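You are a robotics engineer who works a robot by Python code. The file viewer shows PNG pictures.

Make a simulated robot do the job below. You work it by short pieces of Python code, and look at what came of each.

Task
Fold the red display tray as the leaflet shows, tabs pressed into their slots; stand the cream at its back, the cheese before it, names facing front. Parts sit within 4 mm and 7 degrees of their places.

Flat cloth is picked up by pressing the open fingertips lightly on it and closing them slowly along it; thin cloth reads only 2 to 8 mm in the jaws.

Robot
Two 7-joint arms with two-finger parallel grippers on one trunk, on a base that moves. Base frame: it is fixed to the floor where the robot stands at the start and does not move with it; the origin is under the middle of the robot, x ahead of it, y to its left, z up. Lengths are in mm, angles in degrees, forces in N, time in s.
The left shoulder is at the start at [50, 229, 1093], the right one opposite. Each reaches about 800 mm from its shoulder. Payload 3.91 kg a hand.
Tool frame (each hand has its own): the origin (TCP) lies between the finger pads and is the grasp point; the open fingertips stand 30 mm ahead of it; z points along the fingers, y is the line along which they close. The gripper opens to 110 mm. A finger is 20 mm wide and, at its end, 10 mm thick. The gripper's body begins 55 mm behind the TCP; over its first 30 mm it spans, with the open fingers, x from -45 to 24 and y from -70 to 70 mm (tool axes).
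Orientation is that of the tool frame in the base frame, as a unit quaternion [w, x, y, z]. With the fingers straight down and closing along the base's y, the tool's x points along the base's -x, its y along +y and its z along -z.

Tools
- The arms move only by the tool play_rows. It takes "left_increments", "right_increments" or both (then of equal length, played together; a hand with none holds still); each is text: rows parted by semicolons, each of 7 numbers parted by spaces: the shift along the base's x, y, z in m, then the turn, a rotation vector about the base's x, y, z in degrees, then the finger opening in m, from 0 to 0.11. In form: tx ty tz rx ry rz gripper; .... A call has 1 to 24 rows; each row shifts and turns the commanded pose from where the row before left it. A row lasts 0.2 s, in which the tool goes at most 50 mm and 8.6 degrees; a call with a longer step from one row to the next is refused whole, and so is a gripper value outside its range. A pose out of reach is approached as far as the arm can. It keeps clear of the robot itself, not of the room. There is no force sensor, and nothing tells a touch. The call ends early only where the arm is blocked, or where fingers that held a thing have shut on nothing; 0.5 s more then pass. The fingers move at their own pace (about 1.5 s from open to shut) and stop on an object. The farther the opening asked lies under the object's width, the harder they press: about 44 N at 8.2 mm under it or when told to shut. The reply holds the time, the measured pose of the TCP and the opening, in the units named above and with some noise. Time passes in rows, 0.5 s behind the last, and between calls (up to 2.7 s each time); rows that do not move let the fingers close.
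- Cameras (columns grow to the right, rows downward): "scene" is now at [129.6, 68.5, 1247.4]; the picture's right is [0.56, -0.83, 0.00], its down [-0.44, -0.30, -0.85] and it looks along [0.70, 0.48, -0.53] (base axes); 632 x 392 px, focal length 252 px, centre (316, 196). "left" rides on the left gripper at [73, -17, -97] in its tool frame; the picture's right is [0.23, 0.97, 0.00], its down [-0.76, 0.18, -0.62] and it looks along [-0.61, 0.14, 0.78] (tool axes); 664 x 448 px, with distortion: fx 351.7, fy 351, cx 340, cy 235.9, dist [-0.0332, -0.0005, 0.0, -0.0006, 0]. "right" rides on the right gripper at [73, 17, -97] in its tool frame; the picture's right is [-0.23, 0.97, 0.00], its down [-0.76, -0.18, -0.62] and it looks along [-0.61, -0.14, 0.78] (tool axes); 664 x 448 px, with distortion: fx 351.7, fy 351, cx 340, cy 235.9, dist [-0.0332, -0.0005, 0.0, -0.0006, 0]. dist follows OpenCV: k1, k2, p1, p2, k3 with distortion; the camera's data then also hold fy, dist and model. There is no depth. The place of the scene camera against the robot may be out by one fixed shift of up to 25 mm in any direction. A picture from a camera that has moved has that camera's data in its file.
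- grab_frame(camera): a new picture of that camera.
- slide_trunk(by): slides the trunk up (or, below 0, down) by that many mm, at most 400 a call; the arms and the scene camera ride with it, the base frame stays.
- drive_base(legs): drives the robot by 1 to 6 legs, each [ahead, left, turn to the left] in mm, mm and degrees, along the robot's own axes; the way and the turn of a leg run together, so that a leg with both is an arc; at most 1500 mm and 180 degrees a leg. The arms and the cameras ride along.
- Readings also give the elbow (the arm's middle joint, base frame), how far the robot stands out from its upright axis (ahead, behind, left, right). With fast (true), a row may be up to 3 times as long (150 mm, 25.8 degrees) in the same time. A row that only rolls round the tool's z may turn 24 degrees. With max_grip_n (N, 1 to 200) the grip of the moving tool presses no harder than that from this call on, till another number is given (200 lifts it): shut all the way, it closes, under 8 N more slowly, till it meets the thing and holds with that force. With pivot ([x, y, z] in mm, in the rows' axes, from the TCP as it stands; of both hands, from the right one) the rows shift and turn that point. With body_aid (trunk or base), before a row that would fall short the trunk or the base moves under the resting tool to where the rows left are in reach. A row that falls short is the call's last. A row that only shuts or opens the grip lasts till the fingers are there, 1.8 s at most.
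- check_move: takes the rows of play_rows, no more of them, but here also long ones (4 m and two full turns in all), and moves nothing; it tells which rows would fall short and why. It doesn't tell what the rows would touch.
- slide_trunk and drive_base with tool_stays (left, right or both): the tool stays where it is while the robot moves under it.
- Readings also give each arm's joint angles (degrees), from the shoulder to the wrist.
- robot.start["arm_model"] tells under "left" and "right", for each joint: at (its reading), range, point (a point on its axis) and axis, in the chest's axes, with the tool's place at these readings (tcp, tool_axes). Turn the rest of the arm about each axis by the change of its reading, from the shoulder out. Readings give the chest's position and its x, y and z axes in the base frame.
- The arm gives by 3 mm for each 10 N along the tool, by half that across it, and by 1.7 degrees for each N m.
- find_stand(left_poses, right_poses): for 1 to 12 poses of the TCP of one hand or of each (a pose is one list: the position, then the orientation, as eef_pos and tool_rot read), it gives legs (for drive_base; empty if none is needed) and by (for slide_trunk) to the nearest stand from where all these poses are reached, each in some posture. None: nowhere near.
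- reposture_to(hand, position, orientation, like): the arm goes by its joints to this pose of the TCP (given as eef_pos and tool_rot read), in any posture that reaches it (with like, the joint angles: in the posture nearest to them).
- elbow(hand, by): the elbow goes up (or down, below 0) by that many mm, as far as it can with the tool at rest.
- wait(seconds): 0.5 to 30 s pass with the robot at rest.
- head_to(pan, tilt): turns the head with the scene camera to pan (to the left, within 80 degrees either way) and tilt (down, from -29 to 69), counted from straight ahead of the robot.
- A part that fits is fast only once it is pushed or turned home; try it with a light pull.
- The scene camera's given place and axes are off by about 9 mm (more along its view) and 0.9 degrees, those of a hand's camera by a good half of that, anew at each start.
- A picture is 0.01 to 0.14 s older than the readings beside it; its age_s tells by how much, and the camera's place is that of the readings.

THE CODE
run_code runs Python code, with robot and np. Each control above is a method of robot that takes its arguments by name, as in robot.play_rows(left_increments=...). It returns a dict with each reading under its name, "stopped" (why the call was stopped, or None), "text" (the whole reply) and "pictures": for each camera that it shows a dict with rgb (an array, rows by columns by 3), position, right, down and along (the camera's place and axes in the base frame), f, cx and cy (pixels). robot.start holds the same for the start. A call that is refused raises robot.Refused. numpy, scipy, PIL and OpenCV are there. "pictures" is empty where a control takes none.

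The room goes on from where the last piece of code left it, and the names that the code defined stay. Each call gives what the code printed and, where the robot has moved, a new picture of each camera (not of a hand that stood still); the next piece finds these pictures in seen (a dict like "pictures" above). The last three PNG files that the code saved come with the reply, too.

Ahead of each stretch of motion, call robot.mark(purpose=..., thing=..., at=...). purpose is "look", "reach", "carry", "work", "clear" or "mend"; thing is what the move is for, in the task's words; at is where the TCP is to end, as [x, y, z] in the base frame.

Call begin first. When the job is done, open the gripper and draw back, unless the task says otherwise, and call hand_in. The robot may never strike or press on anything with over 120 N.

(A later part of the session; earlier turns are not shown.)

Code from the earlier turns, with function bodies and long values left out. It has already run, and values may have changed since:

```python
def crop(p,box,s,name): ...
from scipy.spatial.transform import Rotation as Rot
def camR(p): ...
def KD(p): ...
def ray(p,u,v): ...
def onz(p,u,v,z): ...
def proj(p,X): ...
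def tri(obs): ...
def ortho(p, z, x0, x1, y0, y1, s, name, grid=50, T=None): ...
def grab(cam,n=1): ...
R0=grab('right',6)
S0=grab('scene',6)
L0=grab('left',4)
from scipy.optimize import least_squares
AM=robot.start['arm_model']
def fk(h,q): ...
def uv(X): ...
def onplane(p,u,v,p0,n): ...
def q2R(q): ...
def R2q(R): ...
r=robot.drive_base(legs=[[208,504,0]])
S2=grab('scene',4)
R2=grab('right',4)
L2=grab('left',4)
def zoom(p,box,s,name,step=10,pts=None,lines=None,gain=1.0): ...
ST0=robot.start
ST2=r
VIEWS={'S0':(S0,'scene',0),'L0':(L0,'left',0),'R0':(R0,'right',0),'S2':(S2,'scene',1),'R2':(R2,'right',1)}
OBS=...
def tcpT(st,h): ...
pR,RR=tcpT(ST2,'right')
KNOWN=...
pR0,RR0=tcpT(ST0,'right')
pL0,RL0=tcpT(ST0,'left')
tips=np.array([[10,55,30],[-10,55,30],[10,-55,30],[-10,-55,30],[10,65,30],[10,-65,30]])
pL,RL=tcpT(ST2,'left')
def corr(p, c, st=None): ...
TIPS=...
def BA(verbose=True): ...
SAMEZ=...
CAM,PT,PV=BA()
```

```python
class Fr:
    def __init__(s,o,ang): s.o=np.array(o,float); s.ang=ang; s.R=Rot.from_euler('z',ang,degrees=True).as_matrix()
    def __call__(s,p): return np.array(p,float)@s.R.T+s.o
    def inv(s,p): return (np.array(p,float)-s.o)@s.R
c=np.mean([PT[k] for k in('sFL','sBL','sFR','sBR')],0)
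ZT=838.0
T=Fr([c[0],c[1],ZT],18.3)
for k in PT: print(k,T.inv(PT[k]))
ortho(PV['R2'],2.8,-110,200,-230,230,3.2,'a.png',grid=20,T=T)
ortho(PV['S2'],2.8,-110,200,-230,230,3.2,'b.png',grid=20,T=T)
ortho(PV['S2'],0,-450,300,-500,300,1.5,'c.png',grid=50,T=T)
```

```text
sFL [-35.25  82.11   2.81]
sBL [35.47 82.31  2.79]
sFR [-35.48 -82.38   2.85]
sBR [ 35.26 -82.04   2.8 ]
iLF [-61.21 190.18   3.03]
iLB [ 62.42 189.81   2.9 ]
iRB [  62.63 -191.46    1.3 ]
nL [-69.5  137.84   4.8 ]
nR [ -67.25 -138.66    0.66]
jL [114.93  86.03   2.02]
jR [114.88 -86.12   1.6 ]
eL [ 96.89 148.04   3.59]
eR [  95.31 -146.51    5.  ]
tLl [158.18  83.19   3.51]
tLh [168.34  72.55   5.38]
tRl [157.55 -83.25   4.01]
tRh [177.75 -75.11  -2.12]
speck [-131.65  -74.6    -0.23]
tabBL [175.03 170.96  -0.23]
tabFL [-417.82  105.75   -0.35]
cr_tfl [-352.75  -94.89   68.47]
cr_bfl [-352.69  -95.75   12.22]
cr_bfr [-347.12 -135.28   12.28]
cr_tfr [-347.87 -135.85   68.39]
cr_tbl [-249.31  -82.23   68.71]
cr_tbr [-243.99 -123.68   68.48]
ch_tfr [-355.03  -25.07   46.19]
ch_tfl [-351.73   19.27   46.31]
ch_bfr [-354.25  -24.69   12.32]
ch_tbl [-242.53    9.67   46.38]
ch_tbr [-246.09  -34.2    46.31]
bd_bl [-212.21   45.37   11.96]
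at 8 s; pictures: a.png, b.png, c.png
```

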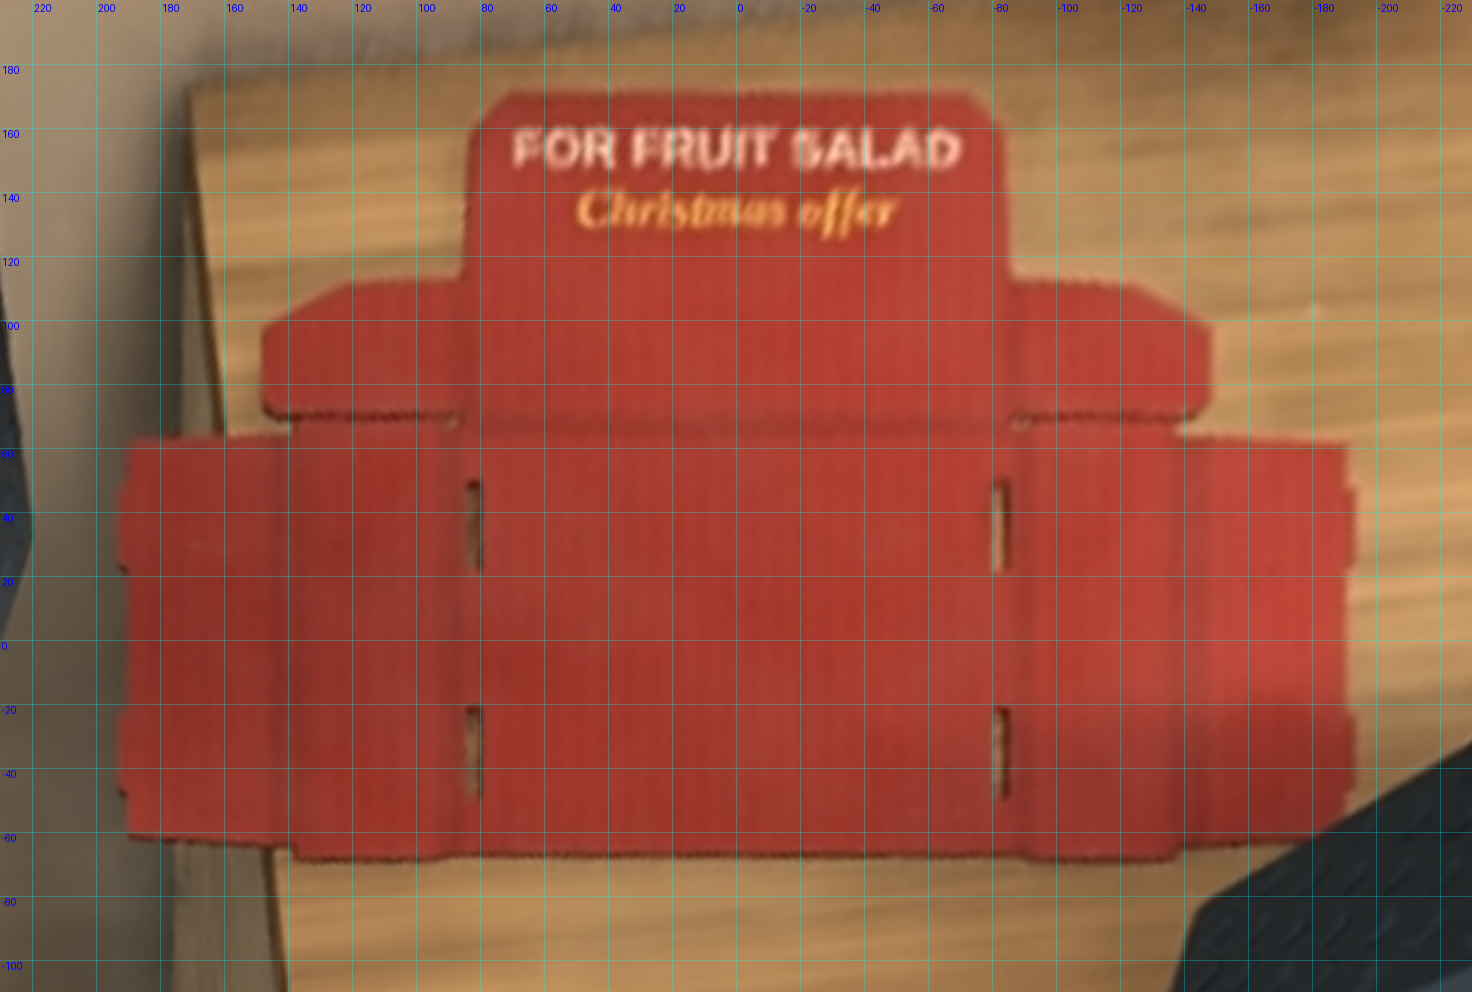

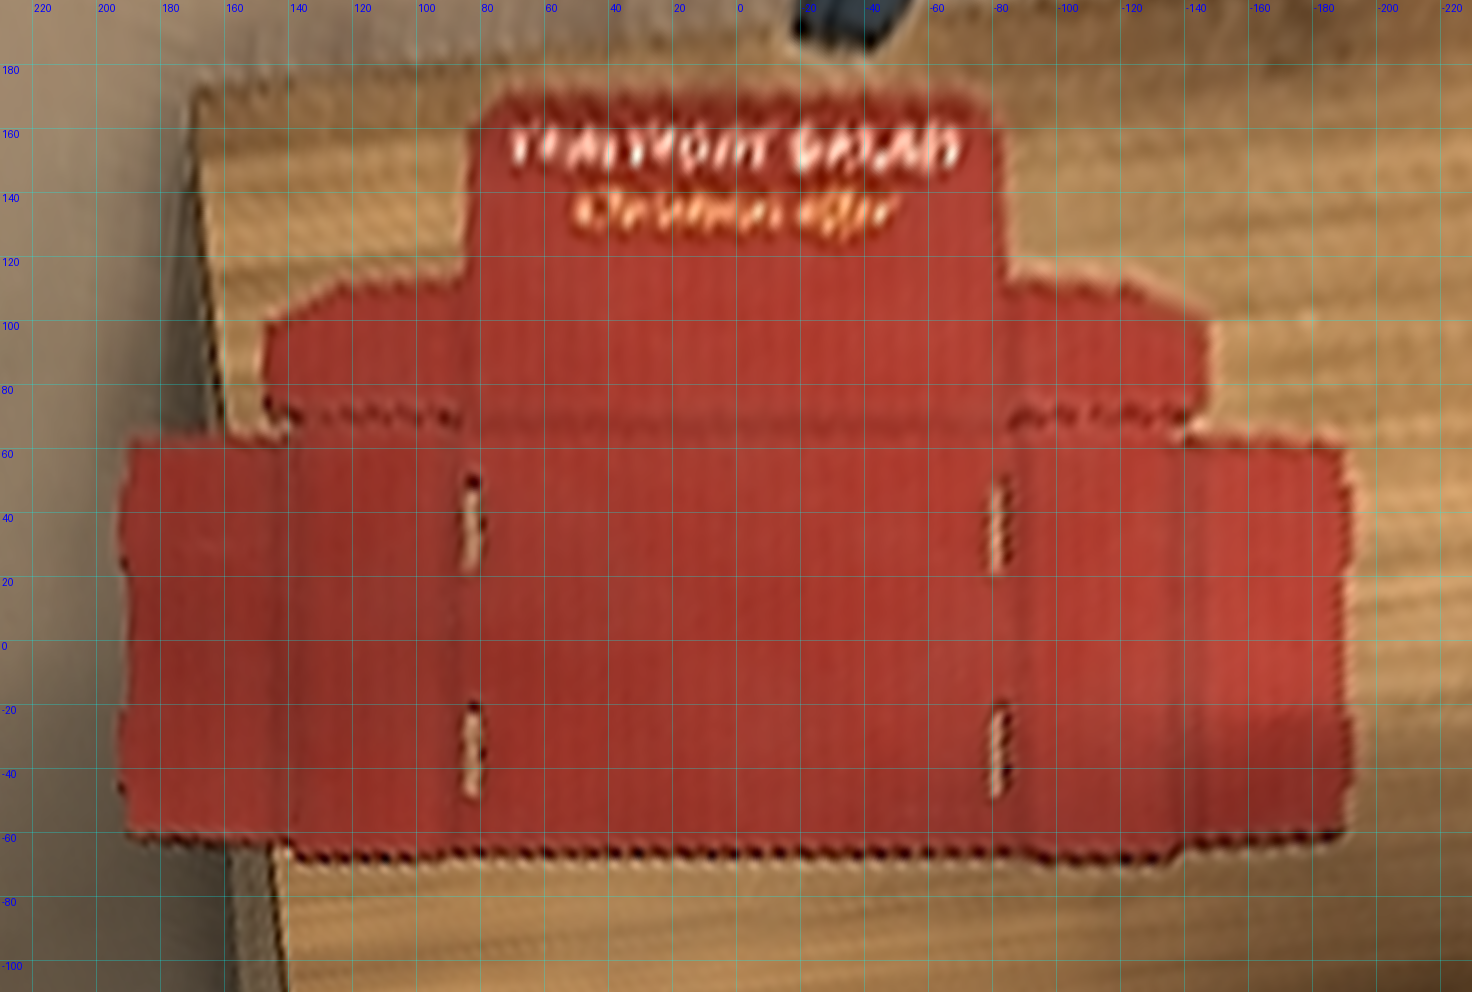

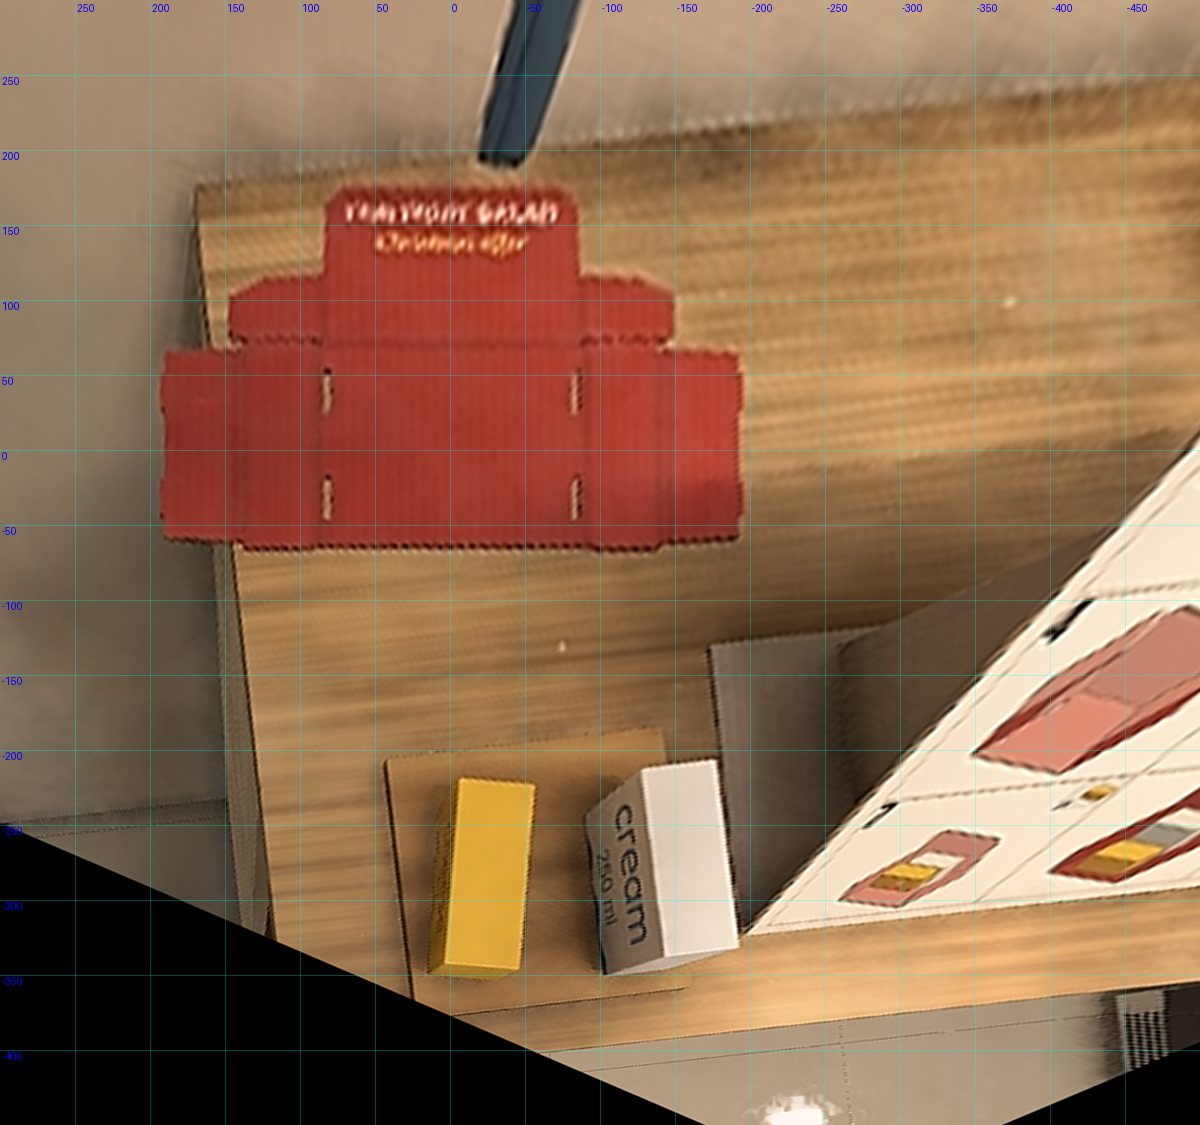

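```python
from scipy.spatial.transform import Slerp
from scipy.interpolate import PchipInterpolator
B=Fr([362.5,475.2,ZT],24.6)   # bench frame: origin front-left corner
T0=T
print('leaflet tl',B.inv(tri([(PV['S0'],377,113),(PV['S2'],449,116)])[0]),'bl',B.inv(tri([(PV['S0'],367,244.5),(PV['S2'],478,298.5),(PV['R2'],44,127.5)])[0]),'foot',B.inv(onz(PV['S2'],396,228,ZT+2)))
print('tray',B.inv(T0.o),'edge pts',B.inv(onz(PV['R2'],404.5,165,ZT)),B.inv(onz(PV['R2'],288,0,ZT)),B.inv(onz(PV['R2'],451.5,234,ZT)),B.inv(onz(PV['S2'],254,270,ZT)))
ST=dict(ST2)
def upd(r):
    for k,v in r.items():
        if k!='pictures': ST[k]=v
CMD={h:[*tcpT(ST,h),110.] for h in('left','right')}
RD=np.diag([-1.,1,-1])
def ori(yaw,fwd=0,lean=0,roll=0):
    # fingers down, camera toward -x of a frame turned by yaw; fwd: tips point ahead; lean: body leans to the left; roll about tool z
    return (Rot.from_euler('z',yaw,degrees=True)*Rot.from_euler('x',-lean,degrees=True)*Rot.from_euler('y',-fwd,degrees=True)).as_matrix()@RD@Rot.from_euler('z',roll,degrees=True).as_matrix()
def at(p,R,off=(0,0,30)): return np.array(p,float)-R@np.array(off,float)
def rv(Ra,Rb): return np.degrees(Rot.from_matrix(Rb@Ra.T).as_rotvec())
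def path(h,wps,start=None):
    # wps: (tcp, R, grip, rows) ; smooth (monotone cubic) through them
    s=start or CMD[h]; t=np.cumsum([0]+[w[3] for w in wps]); ts=np.arange(1,t[-1]+1)
    Pp=np.array([s[0]]+[w[0] for w in wps]); G=np.array([s[2]]+[w[2] for w in wps],float)
    pi=PchipInterpolator(t,Pp)(ts) if len(wps)>1 else np.array([Pp[0]+(Pp[1]-Pp[0])*(0.5*k+0.5*(3*k*k-2*k**3)) for k in ts/t[-1]])
    Rs=Slerp(t,Rot.from_matrix([s[1]]+[w[1] for w in wps]))(ts).as_matrix()
    return [[a,b,float(c)] for a,b,c in zip(pi,Rs,np.interp(ts,t,G))]
def rows(h,ps,start=None):
    s=start or CMD[h]; out=[]
    for p in ps:
        d=(p[0]-s[0])/1000; w=rv(s[1],p[1])
        out.append('%.5f %.5f %.5f %.3f %.3f %.3f %.4f'%(*d,*w,min(max(p[2],0),110)/1000)); s=p
    return '; '.join(out)
def maxstep(h,ps):
    a=[CMD[h]]+ps; return max(np.linalg.norm(y[0]-x[0]) for x,y in zip(a,a[1:])),max(np.linalg.norm(rv(x[1],y[1])) for x,y in zip(a,a[1:]))
def play(left=None,right=None,**kw):
    d={h:list(p) for h,p in(('left',left),('right',right)) if p}
    n=max(len(p) for p in d.values())
    for p in d.values(): p+= [p[-1]]*(n-len(p))
    for h,p in d.items():
        m=maxstep(h,p); assert m[0]<=50 and m[1]<=8.6,(h,m)
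    for i in range(0,n,24):
        r=robot.play_rows(**{h+'_increments':rows(h,p[i:i+24]) for h,p in d.items()},**kw); upd(r)
        for h,p in d.items(): CMD[h]=list(p[i:i+24][-1])
        if r['stopped']: print('STOPPED',r['text']); break
    for h in('left','right'):
        t,R=tcpT(ST,h); print(h,'tcp',t,'err',t-CMD[h][0],rv(CMD[h][1],R),'gap',ST[h+'_finger_gap'],'q',ST[h+'_joint angles'],'elbow(bench)',B.inv(ST[h+'_elbow']))
    print('t',ST['t'],'chest',ST['chest position'],[ (k,r[k]) for k in r if k not in ST2])
    return r
def chest(): return np.array(ST['chest position'],float),np.array(ST['chest axes'],float).T
def ik(h,p,R,q0,it=30):
    c,Rc=chest(); p=Rc.T@(p-c); R=Rc.T@R; q=np.array(q0,float); rg=np.array(AM[h]['range'])
    for _ in range(it):
        t,Rt,_p=fk(h,q); e=np.r_[p-t,3*rv(Rt,R)]
        if np.linalg.norm(e)<0.3: break
        J=np.zeros((6,7))
        for i in range(7):
            q2=q.copy();q2[i]+=0.1; t2,R2_,_p=fk(h,q2); J[:,i]=np.r_[t2-t,3*rv(Rt,R2_)]/0.1
        dq=J.T@np.linalg.solve(J@J.T+0.02*np.eye(6),e); dq*=min(1,15/np.abs(dq).max()); q=np.clip(q+dq,rg[:,0],rg[:,1])
    return q,np.linalg.norm(e)
def boxpts(lo,hi,s=6):
    g=[np.linspace(a,b,max(2,int(np.ceil((b-a)/s))+1)) for a,b in zip(lo,hi)]
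    X=np.stack(np.meshgrid(*g,indexing='ij'),-1).reshape(-1,3)
    return X[((X==np.array(lo))|(X==np.array(hi))).any(1)]
def gparts(h,g):
    o=[]
    for s in(1,-1):
        a,b=sorted([s*g/2,s*(g/2+10)]); o.append(('finger',(-10,a,5),(10,b,30)))
        a,b=sorted([s*g/2,s*(g/2+14)]); o.append(('finger',(-10,a,-55),(10,b,5)))
    o+=[('body',(-45,-70,-85),(24,70,-55)),('body2',(-45,-62,-135),(42,62,-85)),('wrist',(-48,-48,-235),(48,48,-135))]
    y=-20 if h=='left' else 20
    o.append(('cam',(42,y-27,-145),(112,y+27,-80)))
    return o
def sdbox(X,lo,hi):
    lo=np.array(lo,float);hi=np.array(hi,float); d=np.abs(X-(lo+hi)/2)-(hi-lo)/2
    return np.linalg.norm(np.maximum(d,0),axis=1)+np.minimum(d.max(1),0)
def gpts(h,pose): return [(n,boxpts(lo,hi)@pose[1].T+pose[0]) for n,lo,hi in gparts(h,pose[2])]
def boxfrom(n):
    a=[PT[n+k] for k in('_tfl','_tfr','_tbl','_tbr')]; c=np.mean(a,0); d=(a[2]+a[3]-a[0]-a[1])/2; w=(a[0]+a[2]-a[1]-a[3])/2
    return c,np.degrees(np.arctan2(d[1],d[0])),np.linalg.norm(d),np.linalg.norm(w),c[2]-850.2
print(boxfrom('cr'),boxfrom('ch'))
```

```text
leaflet tl [ 210.46 -305.15  266.4 ] bl [  60.42 -305.56    7.1 ] foot [ 252.93 -307.84    2.  ]
tray [ 403.73 -150.99    0.  ] edge pts [354.07   1.46   0.  ] [139.37   0.69   0.  ] [487.82   0.9    0.  ] [305.4   -0.95   0.  ]
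(array([543.33, 308.62, 906.51]), np.float64(25.125941177832004), np.float64(104.39597974665585), np.float64(41.51853745141202), np.float64(56.31250689905414)) (array([511.09, 404.95, 884.3 ]), np.float64(13.391428768988945), np.float64(109.47573214357142), np.float64(44.23577429054028), np.float64(34.095974432297))
at 8 s; pictures: none, as the robot has not moved
```

```python
def Rx(a): return Rot.from_euler('x',a,degrees=True).as_matrix()
def Ry(a): return Rot.from_euler('y',a,degrees=True).as_matrix()
def Rz(a): return Rot.from_euler('z',a,degrees=True).as_matrix()
ENV={'bench':(B.o,B.R,(0,-1500,-42),(596,0,0)),'cab':(B.o,B.R,(200,-1500,-838),(596,-15,-42)),'wall':(B.o,B.R,(598,-2000,-838),(800,2000,1500)),
'shelf':(B.o,B.R,(400,-1500,420),(600,20,600)),'bracket':(B.o,B.R,(500,-50,380),(600,0,600)),
'board':(B.o,B.R,(40,-272,0),(198,-82,12)),'leaf':(B([60,-305,5]),B.R@Ry(-60),(0,-450,-6),(302,0,2)),'leaffoot':(B.o,B.R,(60,-750,0),(254,-306,3)),'leafback':(B.o,B.R,(170,-660,0),(250,-390,200))}
for n in('cr','ch'):
    c,a,l,w,hh=boxfrom(n); ENV[n]=(c,Rz(a),(-l/2,-w/2,-hh),(l/2,w/2,0))
def tray(Tf,back=0,eL=0,eR=0,L=(0,0,0),R=(0,0,0)):
    o=Tf([0,0,1.5]); d={'base':(o,Tf.R,(-67,-89,-1.5),(67,89,1.5))}
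    ob=o+Tf.R@[67,0,0]; Rb=Tf.R@Ry(-back); d['back']=(ob,Rb,(0,-85,-1.5),(104,85,1.5))
    for n,s,e,A in(('L',1,eL,L),('R',-1,eR,R)):
        def span(l): return sorted([0,s*l])
        y=span(62.5); d['ear'+n]=(ob+Rb@[0,s*85.5,0],Rb@Rx(s*e),(4,y[0],-1.5),(45,y[1],1.5))
        o1=o+Tf.R@[0,s*89,0]; R1=Tf.R@Rx(s*A[0]); y=span(49); d['side'+n]=(o1,R1,(-69,y[0],-1.5),(69,y[1],1.5))
        o2=o1+R1@[0,s*49,0]; R2_=R1@Rx(s*A[1]); y=span(7); d['spine'+n]=(o2,R2_,(-65,y[0],-1.5),(65,y[1],1.5))
        o3=o2+R2_@[0,s*7,0]; R3=R2_@Rx(s*A[2]); y=span(47); d['inner'+n]=(o3,R3,(-63,y[0],-1.5),(63,y[1],1.5))
    return d
def armpts(h,q):
    c,Rc=chest(); _,_,p=fk(h,q); p=p@Rc.T+c
    return np.vstack([np.linspace(p[1],p[3],12),np.linspace(p[3],p[5],12)])
def clear(h,ps,env=None,other=None,q0=None,thr=25,show=True):
    env=dict(ENV if env is None else env); q=np.array(q0 if q0 is not None else ST[h+'_joint angles']); best={}; qs=[]; worst=0
    oh='left' if h=='right' else 'right'
    for i,p in enumerate(ps):
        q,e=ik(h,p[0],p[1],q); qs.append(q); worst=max(worst,e)
        parts=gpts(h,p)+[('arm',armpts(h,q))]
        E=dict(env)
        if 'dyn' in E: E.update(E.pop('dyn')(i))
        op=(other[min(i,len(other)-1)] if other else CMD[oh])
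        for j,(n,lo,hi) in enumerate(gparts(oh,op[2])): E['other_'+n+str(j)]=(op[0],op[1],lo,hi)
        for n,X in parts:
            for k,(o,R,lo,hi) in E.items():
                d=sdbox((X-o)@R,lo,hi).min()-(55 if n=='arm' else 0); kk=(n,k.rstrip('0123456789'))
                if d<thr and d<best.get(kk,(1e9,))[0]: best[kk]=(round(float(d),1),i)
    if show: print(h,'steps',np.round(maxstep(h,ps),1),'ikerr %.1f'%worst,'q end',q,'\n  near:',best)
    return qs
def chk(left=None,right=None):
    d={h:p for h,p in(('left',left),('right',right)) if p}
    for h,p in d.items():
        if len(p)>24: p=[p[i] for i in np.unique(np.round(np.linspace(0,len(p)-1,24)).astype(int))]
        print(robot.check_move(**{h+'_increments':rows(h,p)})['text'])
T1=Fr(B([300,-93,0]),34.6)
Rh0=ori(T0.ang,fwd=10)
pr=path('right',[(at(T0([-40,0,22]),Rh0),Rh0,110,12)])
Rl=ori(T1.ang,lean=40)
pl=path('left',[(at(T1([150,105,55]),Rl),Rl,0,12)])
qr=clear('right',pr,other=pl); ql=clear('left',pl,other=pr); chk(pl,pr)
for h,q in(('right',qr),('left',ql)): print(h,B.inv(armpts(h,q[-1])[[0,11,23]]))
```

```text
right steps [34.9  1.7] ikerr 0.0 q end [  85.09   12.89  -85.71   74.66 -102.41   84.56 -135.9 ] 
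  near: {('arm', 'leaf'): (1.8, 11), ('finger', 'bench'): (20.3, 11)}
left steps [37.1  4.3] ikerr 0.0 q end [-55.72 133.01  36.   101.68 137.61 -24.24  50.36] 
  near: {}
every row is in reach
every row is in reach
right [[-183.04 -140.01  256.21]
 [  76.11 -309.47  231.37]
 [ 325.97 -142.34  238.61]]
left [[  2.76 278.59 255.94]
 [266.06 401.02 366.31]
 [404.9  175.75 223.45]]
at 8 s; pictures: scene
```

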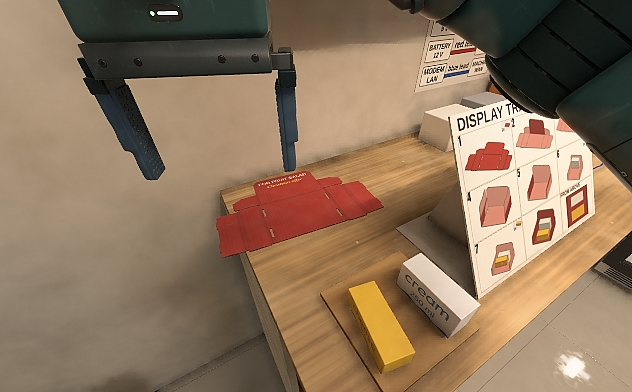

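```python
c0=list(ST['chest position'])
Rh1=ori(T1.ang,fwd=10)
for dz in (100,150):
    ST['chest position']=[c0[0],c0[1],c0[2]+dz]
    sR=[CMD['right'][0]+[0,0,dz],CMD['right'][1],110]; sL=[CMD['left'][0]+[0,0,dz],CMD['left'][1],110]
    pr=path('right',[(at(T0([-40,0,22]),Rh0),Rh0,110,12),(at(T1([-40,0,3]),Rh1),Rh1,110,6)],start=sR)
    pl=path('left',[(at(T1([150,105,55]),Rl),Rl,0,12),(at(T1([150,80,-15]),Rl),Rl,0,3),(at(T1([40,70,80]),Rl),Rl,0,3)],start=sL)
    qr=clear('right',pr,other=pl,thr=90); ql=clear('left',pl,other=pr)
    for h,q in(('right',qr),('left',ql)):
        for i in(11,14,17): print(h,q[i],B.inv(armpts(h,q[i])[[11,23]]).ravel())
ST['chest position']=c0
```

```text
right steps [66.5  2.7] ikerr 0.2 q end [  74.36   20.78  -96.26   98.21 -113.8    73.75 -132.7 ] 
  near: {('body', 'shelf'): (72.7, 1), ('body2', 'shelf'): (56.8, 2), ('wrist', 'shelf'): (32.7, 5), ('arm', 'shelf'): (43.4, 4), ('arm', 'leaf'): (17.4, 12), ('finger', 'bench'): (1.3, 17), ('finger', 'cab'): (43.3, 17), ('cam', 'ch'): (45.6, 17), ('body', 'bench'): (82.5, 17), ('body', 'other_body'): (60.2, 17), ('cam', 'board'): (79.9, 17), ('cam', 'cr'): (74.9, 16), ('arm', 'leafback'): (88.4, 15), ('finger', 'other_cam'): (75.1, 15), ('body', 'other_cam'): (57.2, 16), ('body2', 'other_body'): (44.4, 17), ('body2', 'other_cam'): (47.7, 17), ('finger', 'board'): (53.1, 17), ('finger', 'other_finger'): (71.8, 17), ('body', 'board'): (73.4, 17), ('body', 'other_finger'): (40.4, 17), ('body2', 'ch'): (72.5, 17), ('wrist', 'other_body'): (45.9, 17), ('wrist', 'other_cam'): (56.7, 17), ('body', 'ch'): (69.7, 17), ('body2', 'cr'): (82.8, 17), ('body2', 'other_finger'): (50.0, 17), ('wrist', 'other_finger'): (81.4, 17), ('cam', 'other_cam'): (74.9, 17), ('arm', 'other_body'): (66.6, 17), ('arm',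 'other_cam'): (52.8, 17)}
left steps [88.6  4.3] ikerr 153.1 q end [-58.08 147.    24.8  116.7  164.     7.31  34.82] 
  near: {('finger', 'bench'): (-0.3, 15)}
right [  76.82   11.37  -91.52   70.11 -107.77   74.43 -136.52] [  73.93 -299.55  285.44  325.92 -142.28  238.65]
right [  75.46   15.11  -93.21   79.19 -109.29   72.98 -138.74] [  61.07 -315.76  278.64  294.88 -134.4   225.17]
right [  74.36   20.78  -96.26   98.21 -113.8    73.75 -132.7 ] [  40.6  -339.34  274.06  222.96 -106.52  219.62]
left [-66.   136.98  34.07  96.93 150.63 -12.97  32.16] [287.07 374.89 435.89 410.88 173.09 250.48]
left [-66.   142.04  36.08  91.89 164.    -6.83  16.49] [292.54 348.47 443.34 426.22 143.19 268.93]
left [-58.08 147.    24.8  116.7  164.     7.31  34.82] [282.47 331.54 480.25 311.54 142.19 248.44]
right steps [104.4   2.7] ikerr 0.1 q end [  70.22   19.21  -99.74   93.25 -117.7    68.44 -133.35] 
  near: {('body', 'shelf'): (57.8, 2), ('body2', 'shelf'): (46.0, 3), ('wrist', 'shelf'): (29.3, 5), ('arm', 'shelf'): (39.2, 4), ('arm', 'leaf'): (28.5, 12), ('finger', 'bench'): (1.3, 17), ('finger', 'cab'): (43.3, 17), ('cam', 'ch'): (45.6, 17), ('body', 'bench'): (82.5, 17), ('body', 'other_body'): (60.2, 17), ('cam', 'board'): (79.9, 17), ('cam', 'cr'): (74.9, 16), ('finger', 'other_cam'): (75.1, 15), ('body', 'other_cam'): (57.2, 16), ('body2', 'other_body'): (44.4, 17), ('body2', 'other_cam'): (47.7, 17), ('finger', 'board'): (53.1, 17), ('finger', 'other_finger'): (71.8, 17), ('body', 'board'): (73.4, 17), ('body', 'other_finger'): (40.4, 17), ('body2', 'ch'): (72.5, 17), ('wrist', 'other_body'): (45.9, 17), ('wrist', 'other_cam'): (56.7, 17), ('body', 'ch'): (69.7, 17), ('body2', 'cr'): (82.8, 17), ('body2', 'other_finger'): (50.0, 17), ('wrist', 'other_finger'): (81.4, 17),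 ('cam', 'other_cam'): (74.9, 17), ('arm', 'other_body'): (66.6, 17), ('arm', 'other_cam'): (52.8, 17)}
left steps [128.3   4.3] ikerr 233.7 q end [-66.   147.    27.36 112.56 164.    10.68  29.53] 
  near: {('finger', 'bench'): (-0.3, 15)}
right [  72.56    9.44  -93.99   65.07 -109.9    69.17 -137.87] [  73.36 -288.02  312.15  325.91 -142.28  238.66]
right [  71.28   13.23  -95.99   74.06 -111.8    67.64 -139.93] [  60.52 -304.64  305.84  294.89 -134.4   225.13]
right [  70.22   19.21  -99.74   93.25 -117.7    68.44 -133.35] [  39.36 -330.06  301.73  222.96 -106.52  219.62]
left [-66.   138.52  33.94  94.46 164.    -8.77  15.41] [288.98 367.09 488.06 420.41 168.59 304.33]
left [-66.   140.41  39.1   91.96 164.    -2.97  11.92] [290.96 356.24 492.   427.97 142.32 331.06]
left [-66.   147.    27.36 112.56 164.    10.68  29.53] [296.05 324.75 497.31 315.87 138.12 262.35]
at 8 s; pictures: none, as the robot has not moved
```

```python
def axes0(h):
    m=AM[h]; R=np.eye(3); A=[]
    for i in range(7):
        a=np.array(m['axis'][i]);a=a/np.linalg.norm(a); A.append(R@a)
        R=R@Rot.from_rotvec(a*np.radians(0-m['at'][i])).as_matrix()
    return np.round(A)
AX={h:axes0(h) for h in('left','right')}; print(AX)
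def wrap(a): return (np.array(a)+180)%360-180
def iks(h,p,R,sw,ch=None):
    # analytic; sw: swivel, 0 = elbow straight down, 90 = outward, 180 = up
    c,Rc=ch or chest(); p=Rc.T@(p-c); R=Rc.T@R; s=1 if h=='left' else -1; A=AX[h]
    S_=np.array([50,229*s,0.]); W=p-R[:,2]*190; d=W-S_; D=np.linalg.norm(d)
    l1=np.hypot(310,20);l2=np.hypot(300,20)
    cs=(D*D-l1*l1-l2*l2)/(2*l1*l2)
    if abs(cs)>1: return []
    q4=np.degrees(np.arccos(cs)+np.arctan2(20,310)+np.arctan2(20,300))
    R4=Rot.from_rotvec(A[3]*np.radians(q4)).as_matrix()
    e0=np.array([20,0,-310.]); w0=e0+R4@[-20,0,-300.]
    n=d/D; dn=np.array([0,0,-1.]);dn=dn-n*(n@dn);dn/=np.linalg.norm(dn); ou=np.cross(n,dn)*s
    m=np.cos(np.radians(sw))*dn+np.sin(np.radians(sw))*ou
    n0=w0/np.linalg.norm(w0); m0=e0-n0*(n0@e0); m0/=np.linalg.norm(m0)
    Rs=np.array([n,m,np.cross(n,m)]).T@np.array([n0,m0,np.cross(n0,m0)])
    a,b,cc=Rot.from_matrix(Rs).as_euler('YXZ',degrees=True)
    Rw=(Rs@R4).T@R@RD
    x,y,z=Rot.from_matrix(Rw).as_euler('ZYZ' if abs(A[5][1]) else 'ZXZ',degrees=True)
    sg=A.sum(1); rg=np.array(AM[h]['range']); out=[]
    for sh in((a,b,cc),(a+180,180-b,cc+180)):
        for wr in((x,y,z),(x+180,-y,z+180)):
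            q=wrap(np.array([*sh,0,*wr])*sg); q[3]=q4
            out.append((q,float(np.minimum(q-rg[:,0],rg[:,1]-q).min())))
    return out
def swivel(h,q):
    _,_,p=fk(h,q); s=1 if h=='left' else -1; n=p[5]-p[1];n/=np.linalg.norm(n); dn=np.array([0,0,-1.]);dn=dn-n*(n@dn);dn/=np.linalg.norm(dn); ou=np.cross(n,dn)*s
    e=p[3]-p[1]; return np.degrees(np.arctan2(e@ou,e@dn))
for h in('left','right'):
    sw=swivel(h,ST[h+'_joint angles']); print(sw,iks(h,*tcpT(ST,h),sw))
def listq(h,p,R,dz=0,sws=range(30,181,30)):
    c,Rc=chest()
    for sw in sws:
        for q,m in iks(h,p,R,sw,(c+[0,0,dz],Rc)):
            if m>0: print('  sw',sw,np.round(q),'margin %.0f'%m)
for nm,pp in dict(pre=[150,80,-15],up=[40,70,80],hold=[-40,45,3]).items():
    print(nm); listq('left',at(T1(pp),Rl),Rl,100)
print('R'); listq('right',at(T0([-40,0,3]),Rh0),Rh0,100); print('R1'); listq('right',at(T1([-40,0,3]),Rh1),Rh1,100)
```

```text
{'left': array([[ 0., -1.,  0.],
       [ 1.,  0., -0.],
       [ 0.,  0.,  1.],
       [ 0., -1.,  0.],
       [-0.,  0.,  1.],
       [-0., -1.,  0.],
       [-0.,  0.,  1.]]), 'right': array([[ 0., -1.,  0.],
       [-1.,  0., -0.],
       [ 0., -0., -1.],
       [-0., -1., -0.],
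       [ 0., -0., -1.],
       [ 0., -1., -0.],
       [ 0.,  0., -1.]])}
99.50061255132232 [(array([-150.35,   63.28,  174.18,  124.39,  124.02,  -96.91,   27.96]), -84.34856517660384), (array([-150.35,   63.28,  174.18,  124.39,  -55.98,   96.91, -152.04]), -84.34856517660384), (array([ 29.65, 116.72,  -5.82, 124.39, 124.02, -96.91,  27.96]), 18.093244001035544), (array([  29.65,  116.72,   -5.82,  124.39,  -55.98,   96.91, -152.04]), 18.093244001035544)]
87.58423267325804 [(array([ 110.96,   -0.98,  -67.35,   82.64,  109.55, -113.35,   91.78]), 1.6515721965382113), (array([110.96,  -0.98, -67.35,  82.64, -70.45, 113.35, -88.22]), 1.6515721965382113), (array([ -69.04, -179.02,  112.65,   82.64,  109.55, -113.35,   91.78]), -156.02042705962583), (array([ -69.04, -179.02,  112.65,   82.64,  -70.45,  113.35,  -88.22]), -156.02042705962583)]
pre
  sw 30 [ 24.  22. -17.  87.  54. -73.  48.] margin 42
  sw 30 [  24.   22.  -17.   87. -126.   73. -132.] margin 38
  sw 60 [ 36.  40. -45.  87.  71. -55.  58.] margin 57
  sw 60 [  36.   40.  -45.   87. -109.   55. -122.] margin 50
  sw 90 [ 62.  48. -86.  87.  89. -34.  63.] margin 57
  sw 90 [  62.   48.  -86.   87.  -91.   34. -117.] margin 55
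  sw 120 [  89.   42. -128.   87.  125.  -14.   48.] margin 19
  sw 120 [  89.   42. -128.   87.  -55.   14. -132.] margin 19
up
  sw 30 [ 21.  24. -21. 117.  48. -86.  73.] margin 27
  sw 30 [  21.   24.  -21.  117. -132.   86. -107.] margin 27
  sw 60 [ 38.  44. -48. 117.  60. -65.  88.] margin 27
  sw 60 [  38.   44.  -48.  117. -120.   65.  -92.] margin 27
  sw 90 [ 74.  53. -92. 117.  67. -42. 102.] margin 27
  sw 90 [  74.   53.  -92.  117. -113.   42.  -78.] margin 27
  sw 120 [ 109.   43. -135.  117.   62.  -18.  125.] margin 12
  sw 120 [ 109.   43. -135.  117. -118.   18.  -55.] margin 12
hold
  sw 30 [ 12.  22. -36. 118.  35. -73.  79.] margin 26
  sw 30 [  12.   22.  -36.  118. -145.   73. -101.] margin 19
  sw 60 [ 34.  39. -64. 118.  40. -57. 102.] margin 26
  sw 60 [  34.   39.  -64.  118. -140.   57.  -78.] margin 24
  sw 90 [  67.   42. -102.  118.   37.  -40.  129.] margin 26
  sw 90 [  67.   42. -102.  118. -143.   40.  -51.] margin 21
  sw 120 [  95.   30. -135.  118.   17.  -28.  171.] margin 1
  sw 120 [  95.   30. -135.  118. -163.   28.   -9.] margin 1
R
  sw 30 [ 47.  -1. -42.  68.  26. -96.  23.] margin 19
  sw 30 [  47.   -1.  -42.   68. -154.   96. -157.] margin 10
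  sw 60 [ 61.   8. -68.  68.  51. -85.  36.] margin 30
  sw 60 [  61.    8.  -68.   68. -129.   85. -144.] margin 28
  sw 90 [ 77.  11. -96.  68.  74. -70.  44.] margin 34
  sw 90 [  77.   11.  -96.   68. -106.   70. -136.] margin 34
  sw 120 [  93.    5. -123.   68.   98.  -53.   45.] margin 24
  sw 120 [  93.    5. -123.   68.  -82.   53. -135.] margin 24
R1
  sw 30 [  34.    7.  -46.   98.   28. -106.   19.] margin 9
  sw 30 [  34.    7.  -46.   98. -152.  106. -161.] margin 9
  sw 60 [ 53.  19. -71.  98.  50. -91.  36.] margin 24
  sw 60 [  53.   19.  -71.   98. -130.   91. -144.] margin 24
  sw 90 [ 77.  20. -99.  98.  68. -71.  48.] margin 43
  sw 90 [  77.   20.  -99.   98. -112.   71. -132.] margin 40
  sw 120 [  98.   12. -126.   98.   84.  -49.   55.] margin 21
  sw 120 [  98.   12. -126.   98.  -96.   49. -125.] margin 21
  sw 150 [ 114.   -4. -147.   98.  107.  -26.   51.] margin 0
  sw 150 [ 114.   -4. -147.   98.  -73.   26. -129.] margin 0
at 8 s; pictures: none, as the robot has not moved
```

```python
def bestq(h,p,R,sw,ref,ch=None):
    c=[q for q,m in iks(h,p,R,sw,ch) if m>0]; return min(c,key=lambda q:np.abs(q-ref).sum())
def jclear(h,q0,q1,g,env=None,thr=60):
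    c,Rc=chest(); best={}
    for k in np.linspace(0,1,15):
        q=np.array(q0)*(1-k)+np.array(q1)*k; t,R,_=fk(h,q); pose=[Rc@t+c,Rc@R,g]
        for n,X in gpts(h,pose)+[('arm',armpts(h,q))]:
            for kk,(o,Re,lo,hi) in (env or ENV).items():
                d=sdbox((X-o)@Re,lo,hi).min()-(55 if n=='arm' else 0)
                if d<thr and d<best.get((n,kk),(1e9,))[0]: best[(n,kk)]=(round(float(d)),round(float(k),2))
    print(h,best); return min([v[0] for v in best.values()]+[thr])
def repost(h,p,R,q):
    r=robot.reposture_to(hand=h,position=[float(x) for x in p],orientation=R2q(R),like=[float(x) for x in q]); upd(r)
    CMD[h]=[np.array(p),R,CMD[h][2]]; t,Rm=tcpT(ST,h); print(h,r['stopped'],'err',t-p,rv(R,Rm),ST[h+'_joint angles'],'sw',swivel(h,ST[h+'_joint angles']),ST['chest position'],ST['t']); return r
pRt=at(T0([-40,0,65]),Rh0); pLt=at(T1([150,105,75]),Rl)
robot.mark(purpose='reach',thing='red display tray',at=[float(x) for x in pRt])
r=robot.slide_trunk(by=110,tool_stays='both'); upd(r); print(r['text'])
qR=bestq('right',pRt,Rh0,115,ST['right_joint angles']); qL=bestq('left',pLt,Rl,75,[50,45,-65,95,75,-48,65]); print(qR,qL)
a=jclear('right',ST['right_joint angles'],qR,110); b=jclear('left',ST['left_joint angles'],qL,110)
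if a>20 and b>15 and not r['stopped']:
    repost('right',pRt,Rh0,qR)
    robot.mark(purpose='reach',thing='back of the red display tray',at=[float(x) for x in pLt])
    repost('left',pLt,Rl,qL)
```

```text
t: 9.7
left_eef_pos: [467.0, 883.2, 1080.2]
left_tool_rot: [0.0, -0.006, 1.0, 0.0]
left_finger_gap: 110.1
left_joint angles: [32.2, 112.9, -27.6, 133.7, 108.6, -81.5, 30.8]
left_elbow: [200.5, 1019.0, 1308.8]
right_eef_pos: [545.9, 571.5, 1145.4]
right_tool_rot: [0.001, -0.007, 1.0, 0.0]
right_finger_gap: 110.0
right_joint angles: [99.8, 2.5, -75.5, 95.6, -78.4, 103.7, -84.3]
right_elbow: [558.2, 278.7, 1263.0]
trunk travel left (down, up): [-423.0, 80.0]
robot x, y, heading: [202.3, 500.0, 0.5]
stands out: [412.0, 295.0, 590.0, 295.0]
chest position: [201.3, 498.5, 1203.7]
chest axes: [[0.9999, 0.0116, 0.0], [-0.0116, 0.9999, 0.0], [0.0, 0.0, 1.0]]
head pan, tilt: [-5.0, 38.0]
[  96.31    7.99 -116.78   72.04  -82.81   60.46 -134.65] [ 51.1   53.51 -59.55  97.23  82.77 -52.8   66.53]
right {('wrist', 'shelf'): (45, 0.64), ('arm', 'leaf'): (56, 1.0)}
left {}
right None err [-0.91 -1.29 -1.14] [ 0.14  0.03 -0.16] [95.3, 8.6, -115.2, 72.1, -84.3, 61.4, -134.6] sw 113.19939079002293 [202.5, 499.6, 1204.2] 11.7
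left None err [-0.48  0.4  -1.28] [ 0.09  0.01 -0.3 ] [49.8, 52.9, -57.5, 97.2, 82.1, -54.1, 66.2] sw 73.55644125898476 [200.9, 498.8, 1202.2] 14.3
at 14 s; pictures: scene, right, left
```

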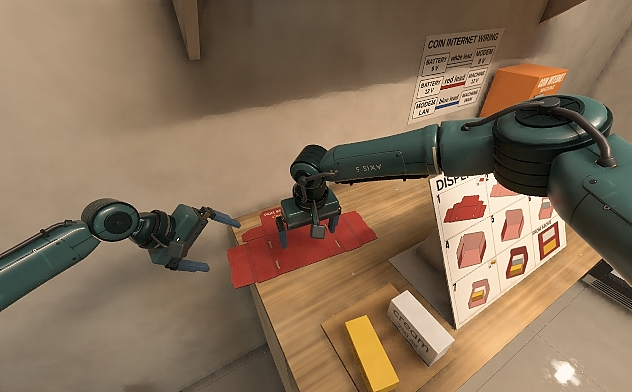

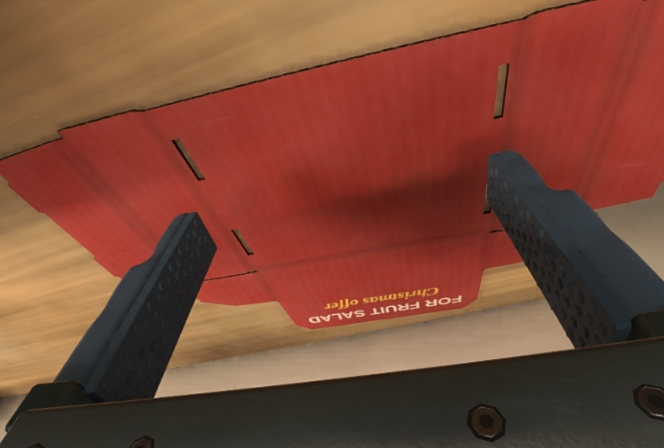

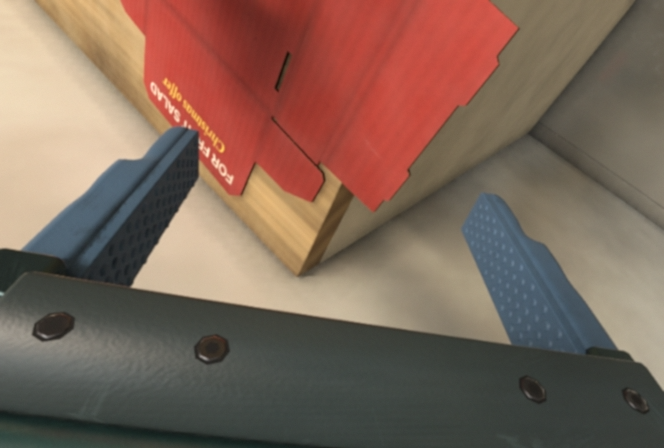

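```python
S3=grab('scene',4); R3=grab('right',4); L3=grab('left',4); ST3=dict(ST)
def cp(p,cam): return corr(p,CAM[cam])
ks=['sFL','sBL','sFR','sBR','iLF','iLB','iRB','nL','nR','jL','jR','eL','eR','tLl','tLh','tRl','tabBL']
zoom(R3,(0,100,340,345),4,'a.png',pts=proj(cp(R3,'right'),[PT[k] for k in ks]))
zoom(R3,(400,0,664,330),4,'b.png',pts=proj(cp(R3,'right'),[PT[k] for k in ks]))
zoom(L3,(120,0,530,290),3.6,'c.png',pts=proj(cp(L3,'left'),[PT[k] for k in ks]))
```

```text
at 14 s; pictures: a.png, b.png, c.png
```

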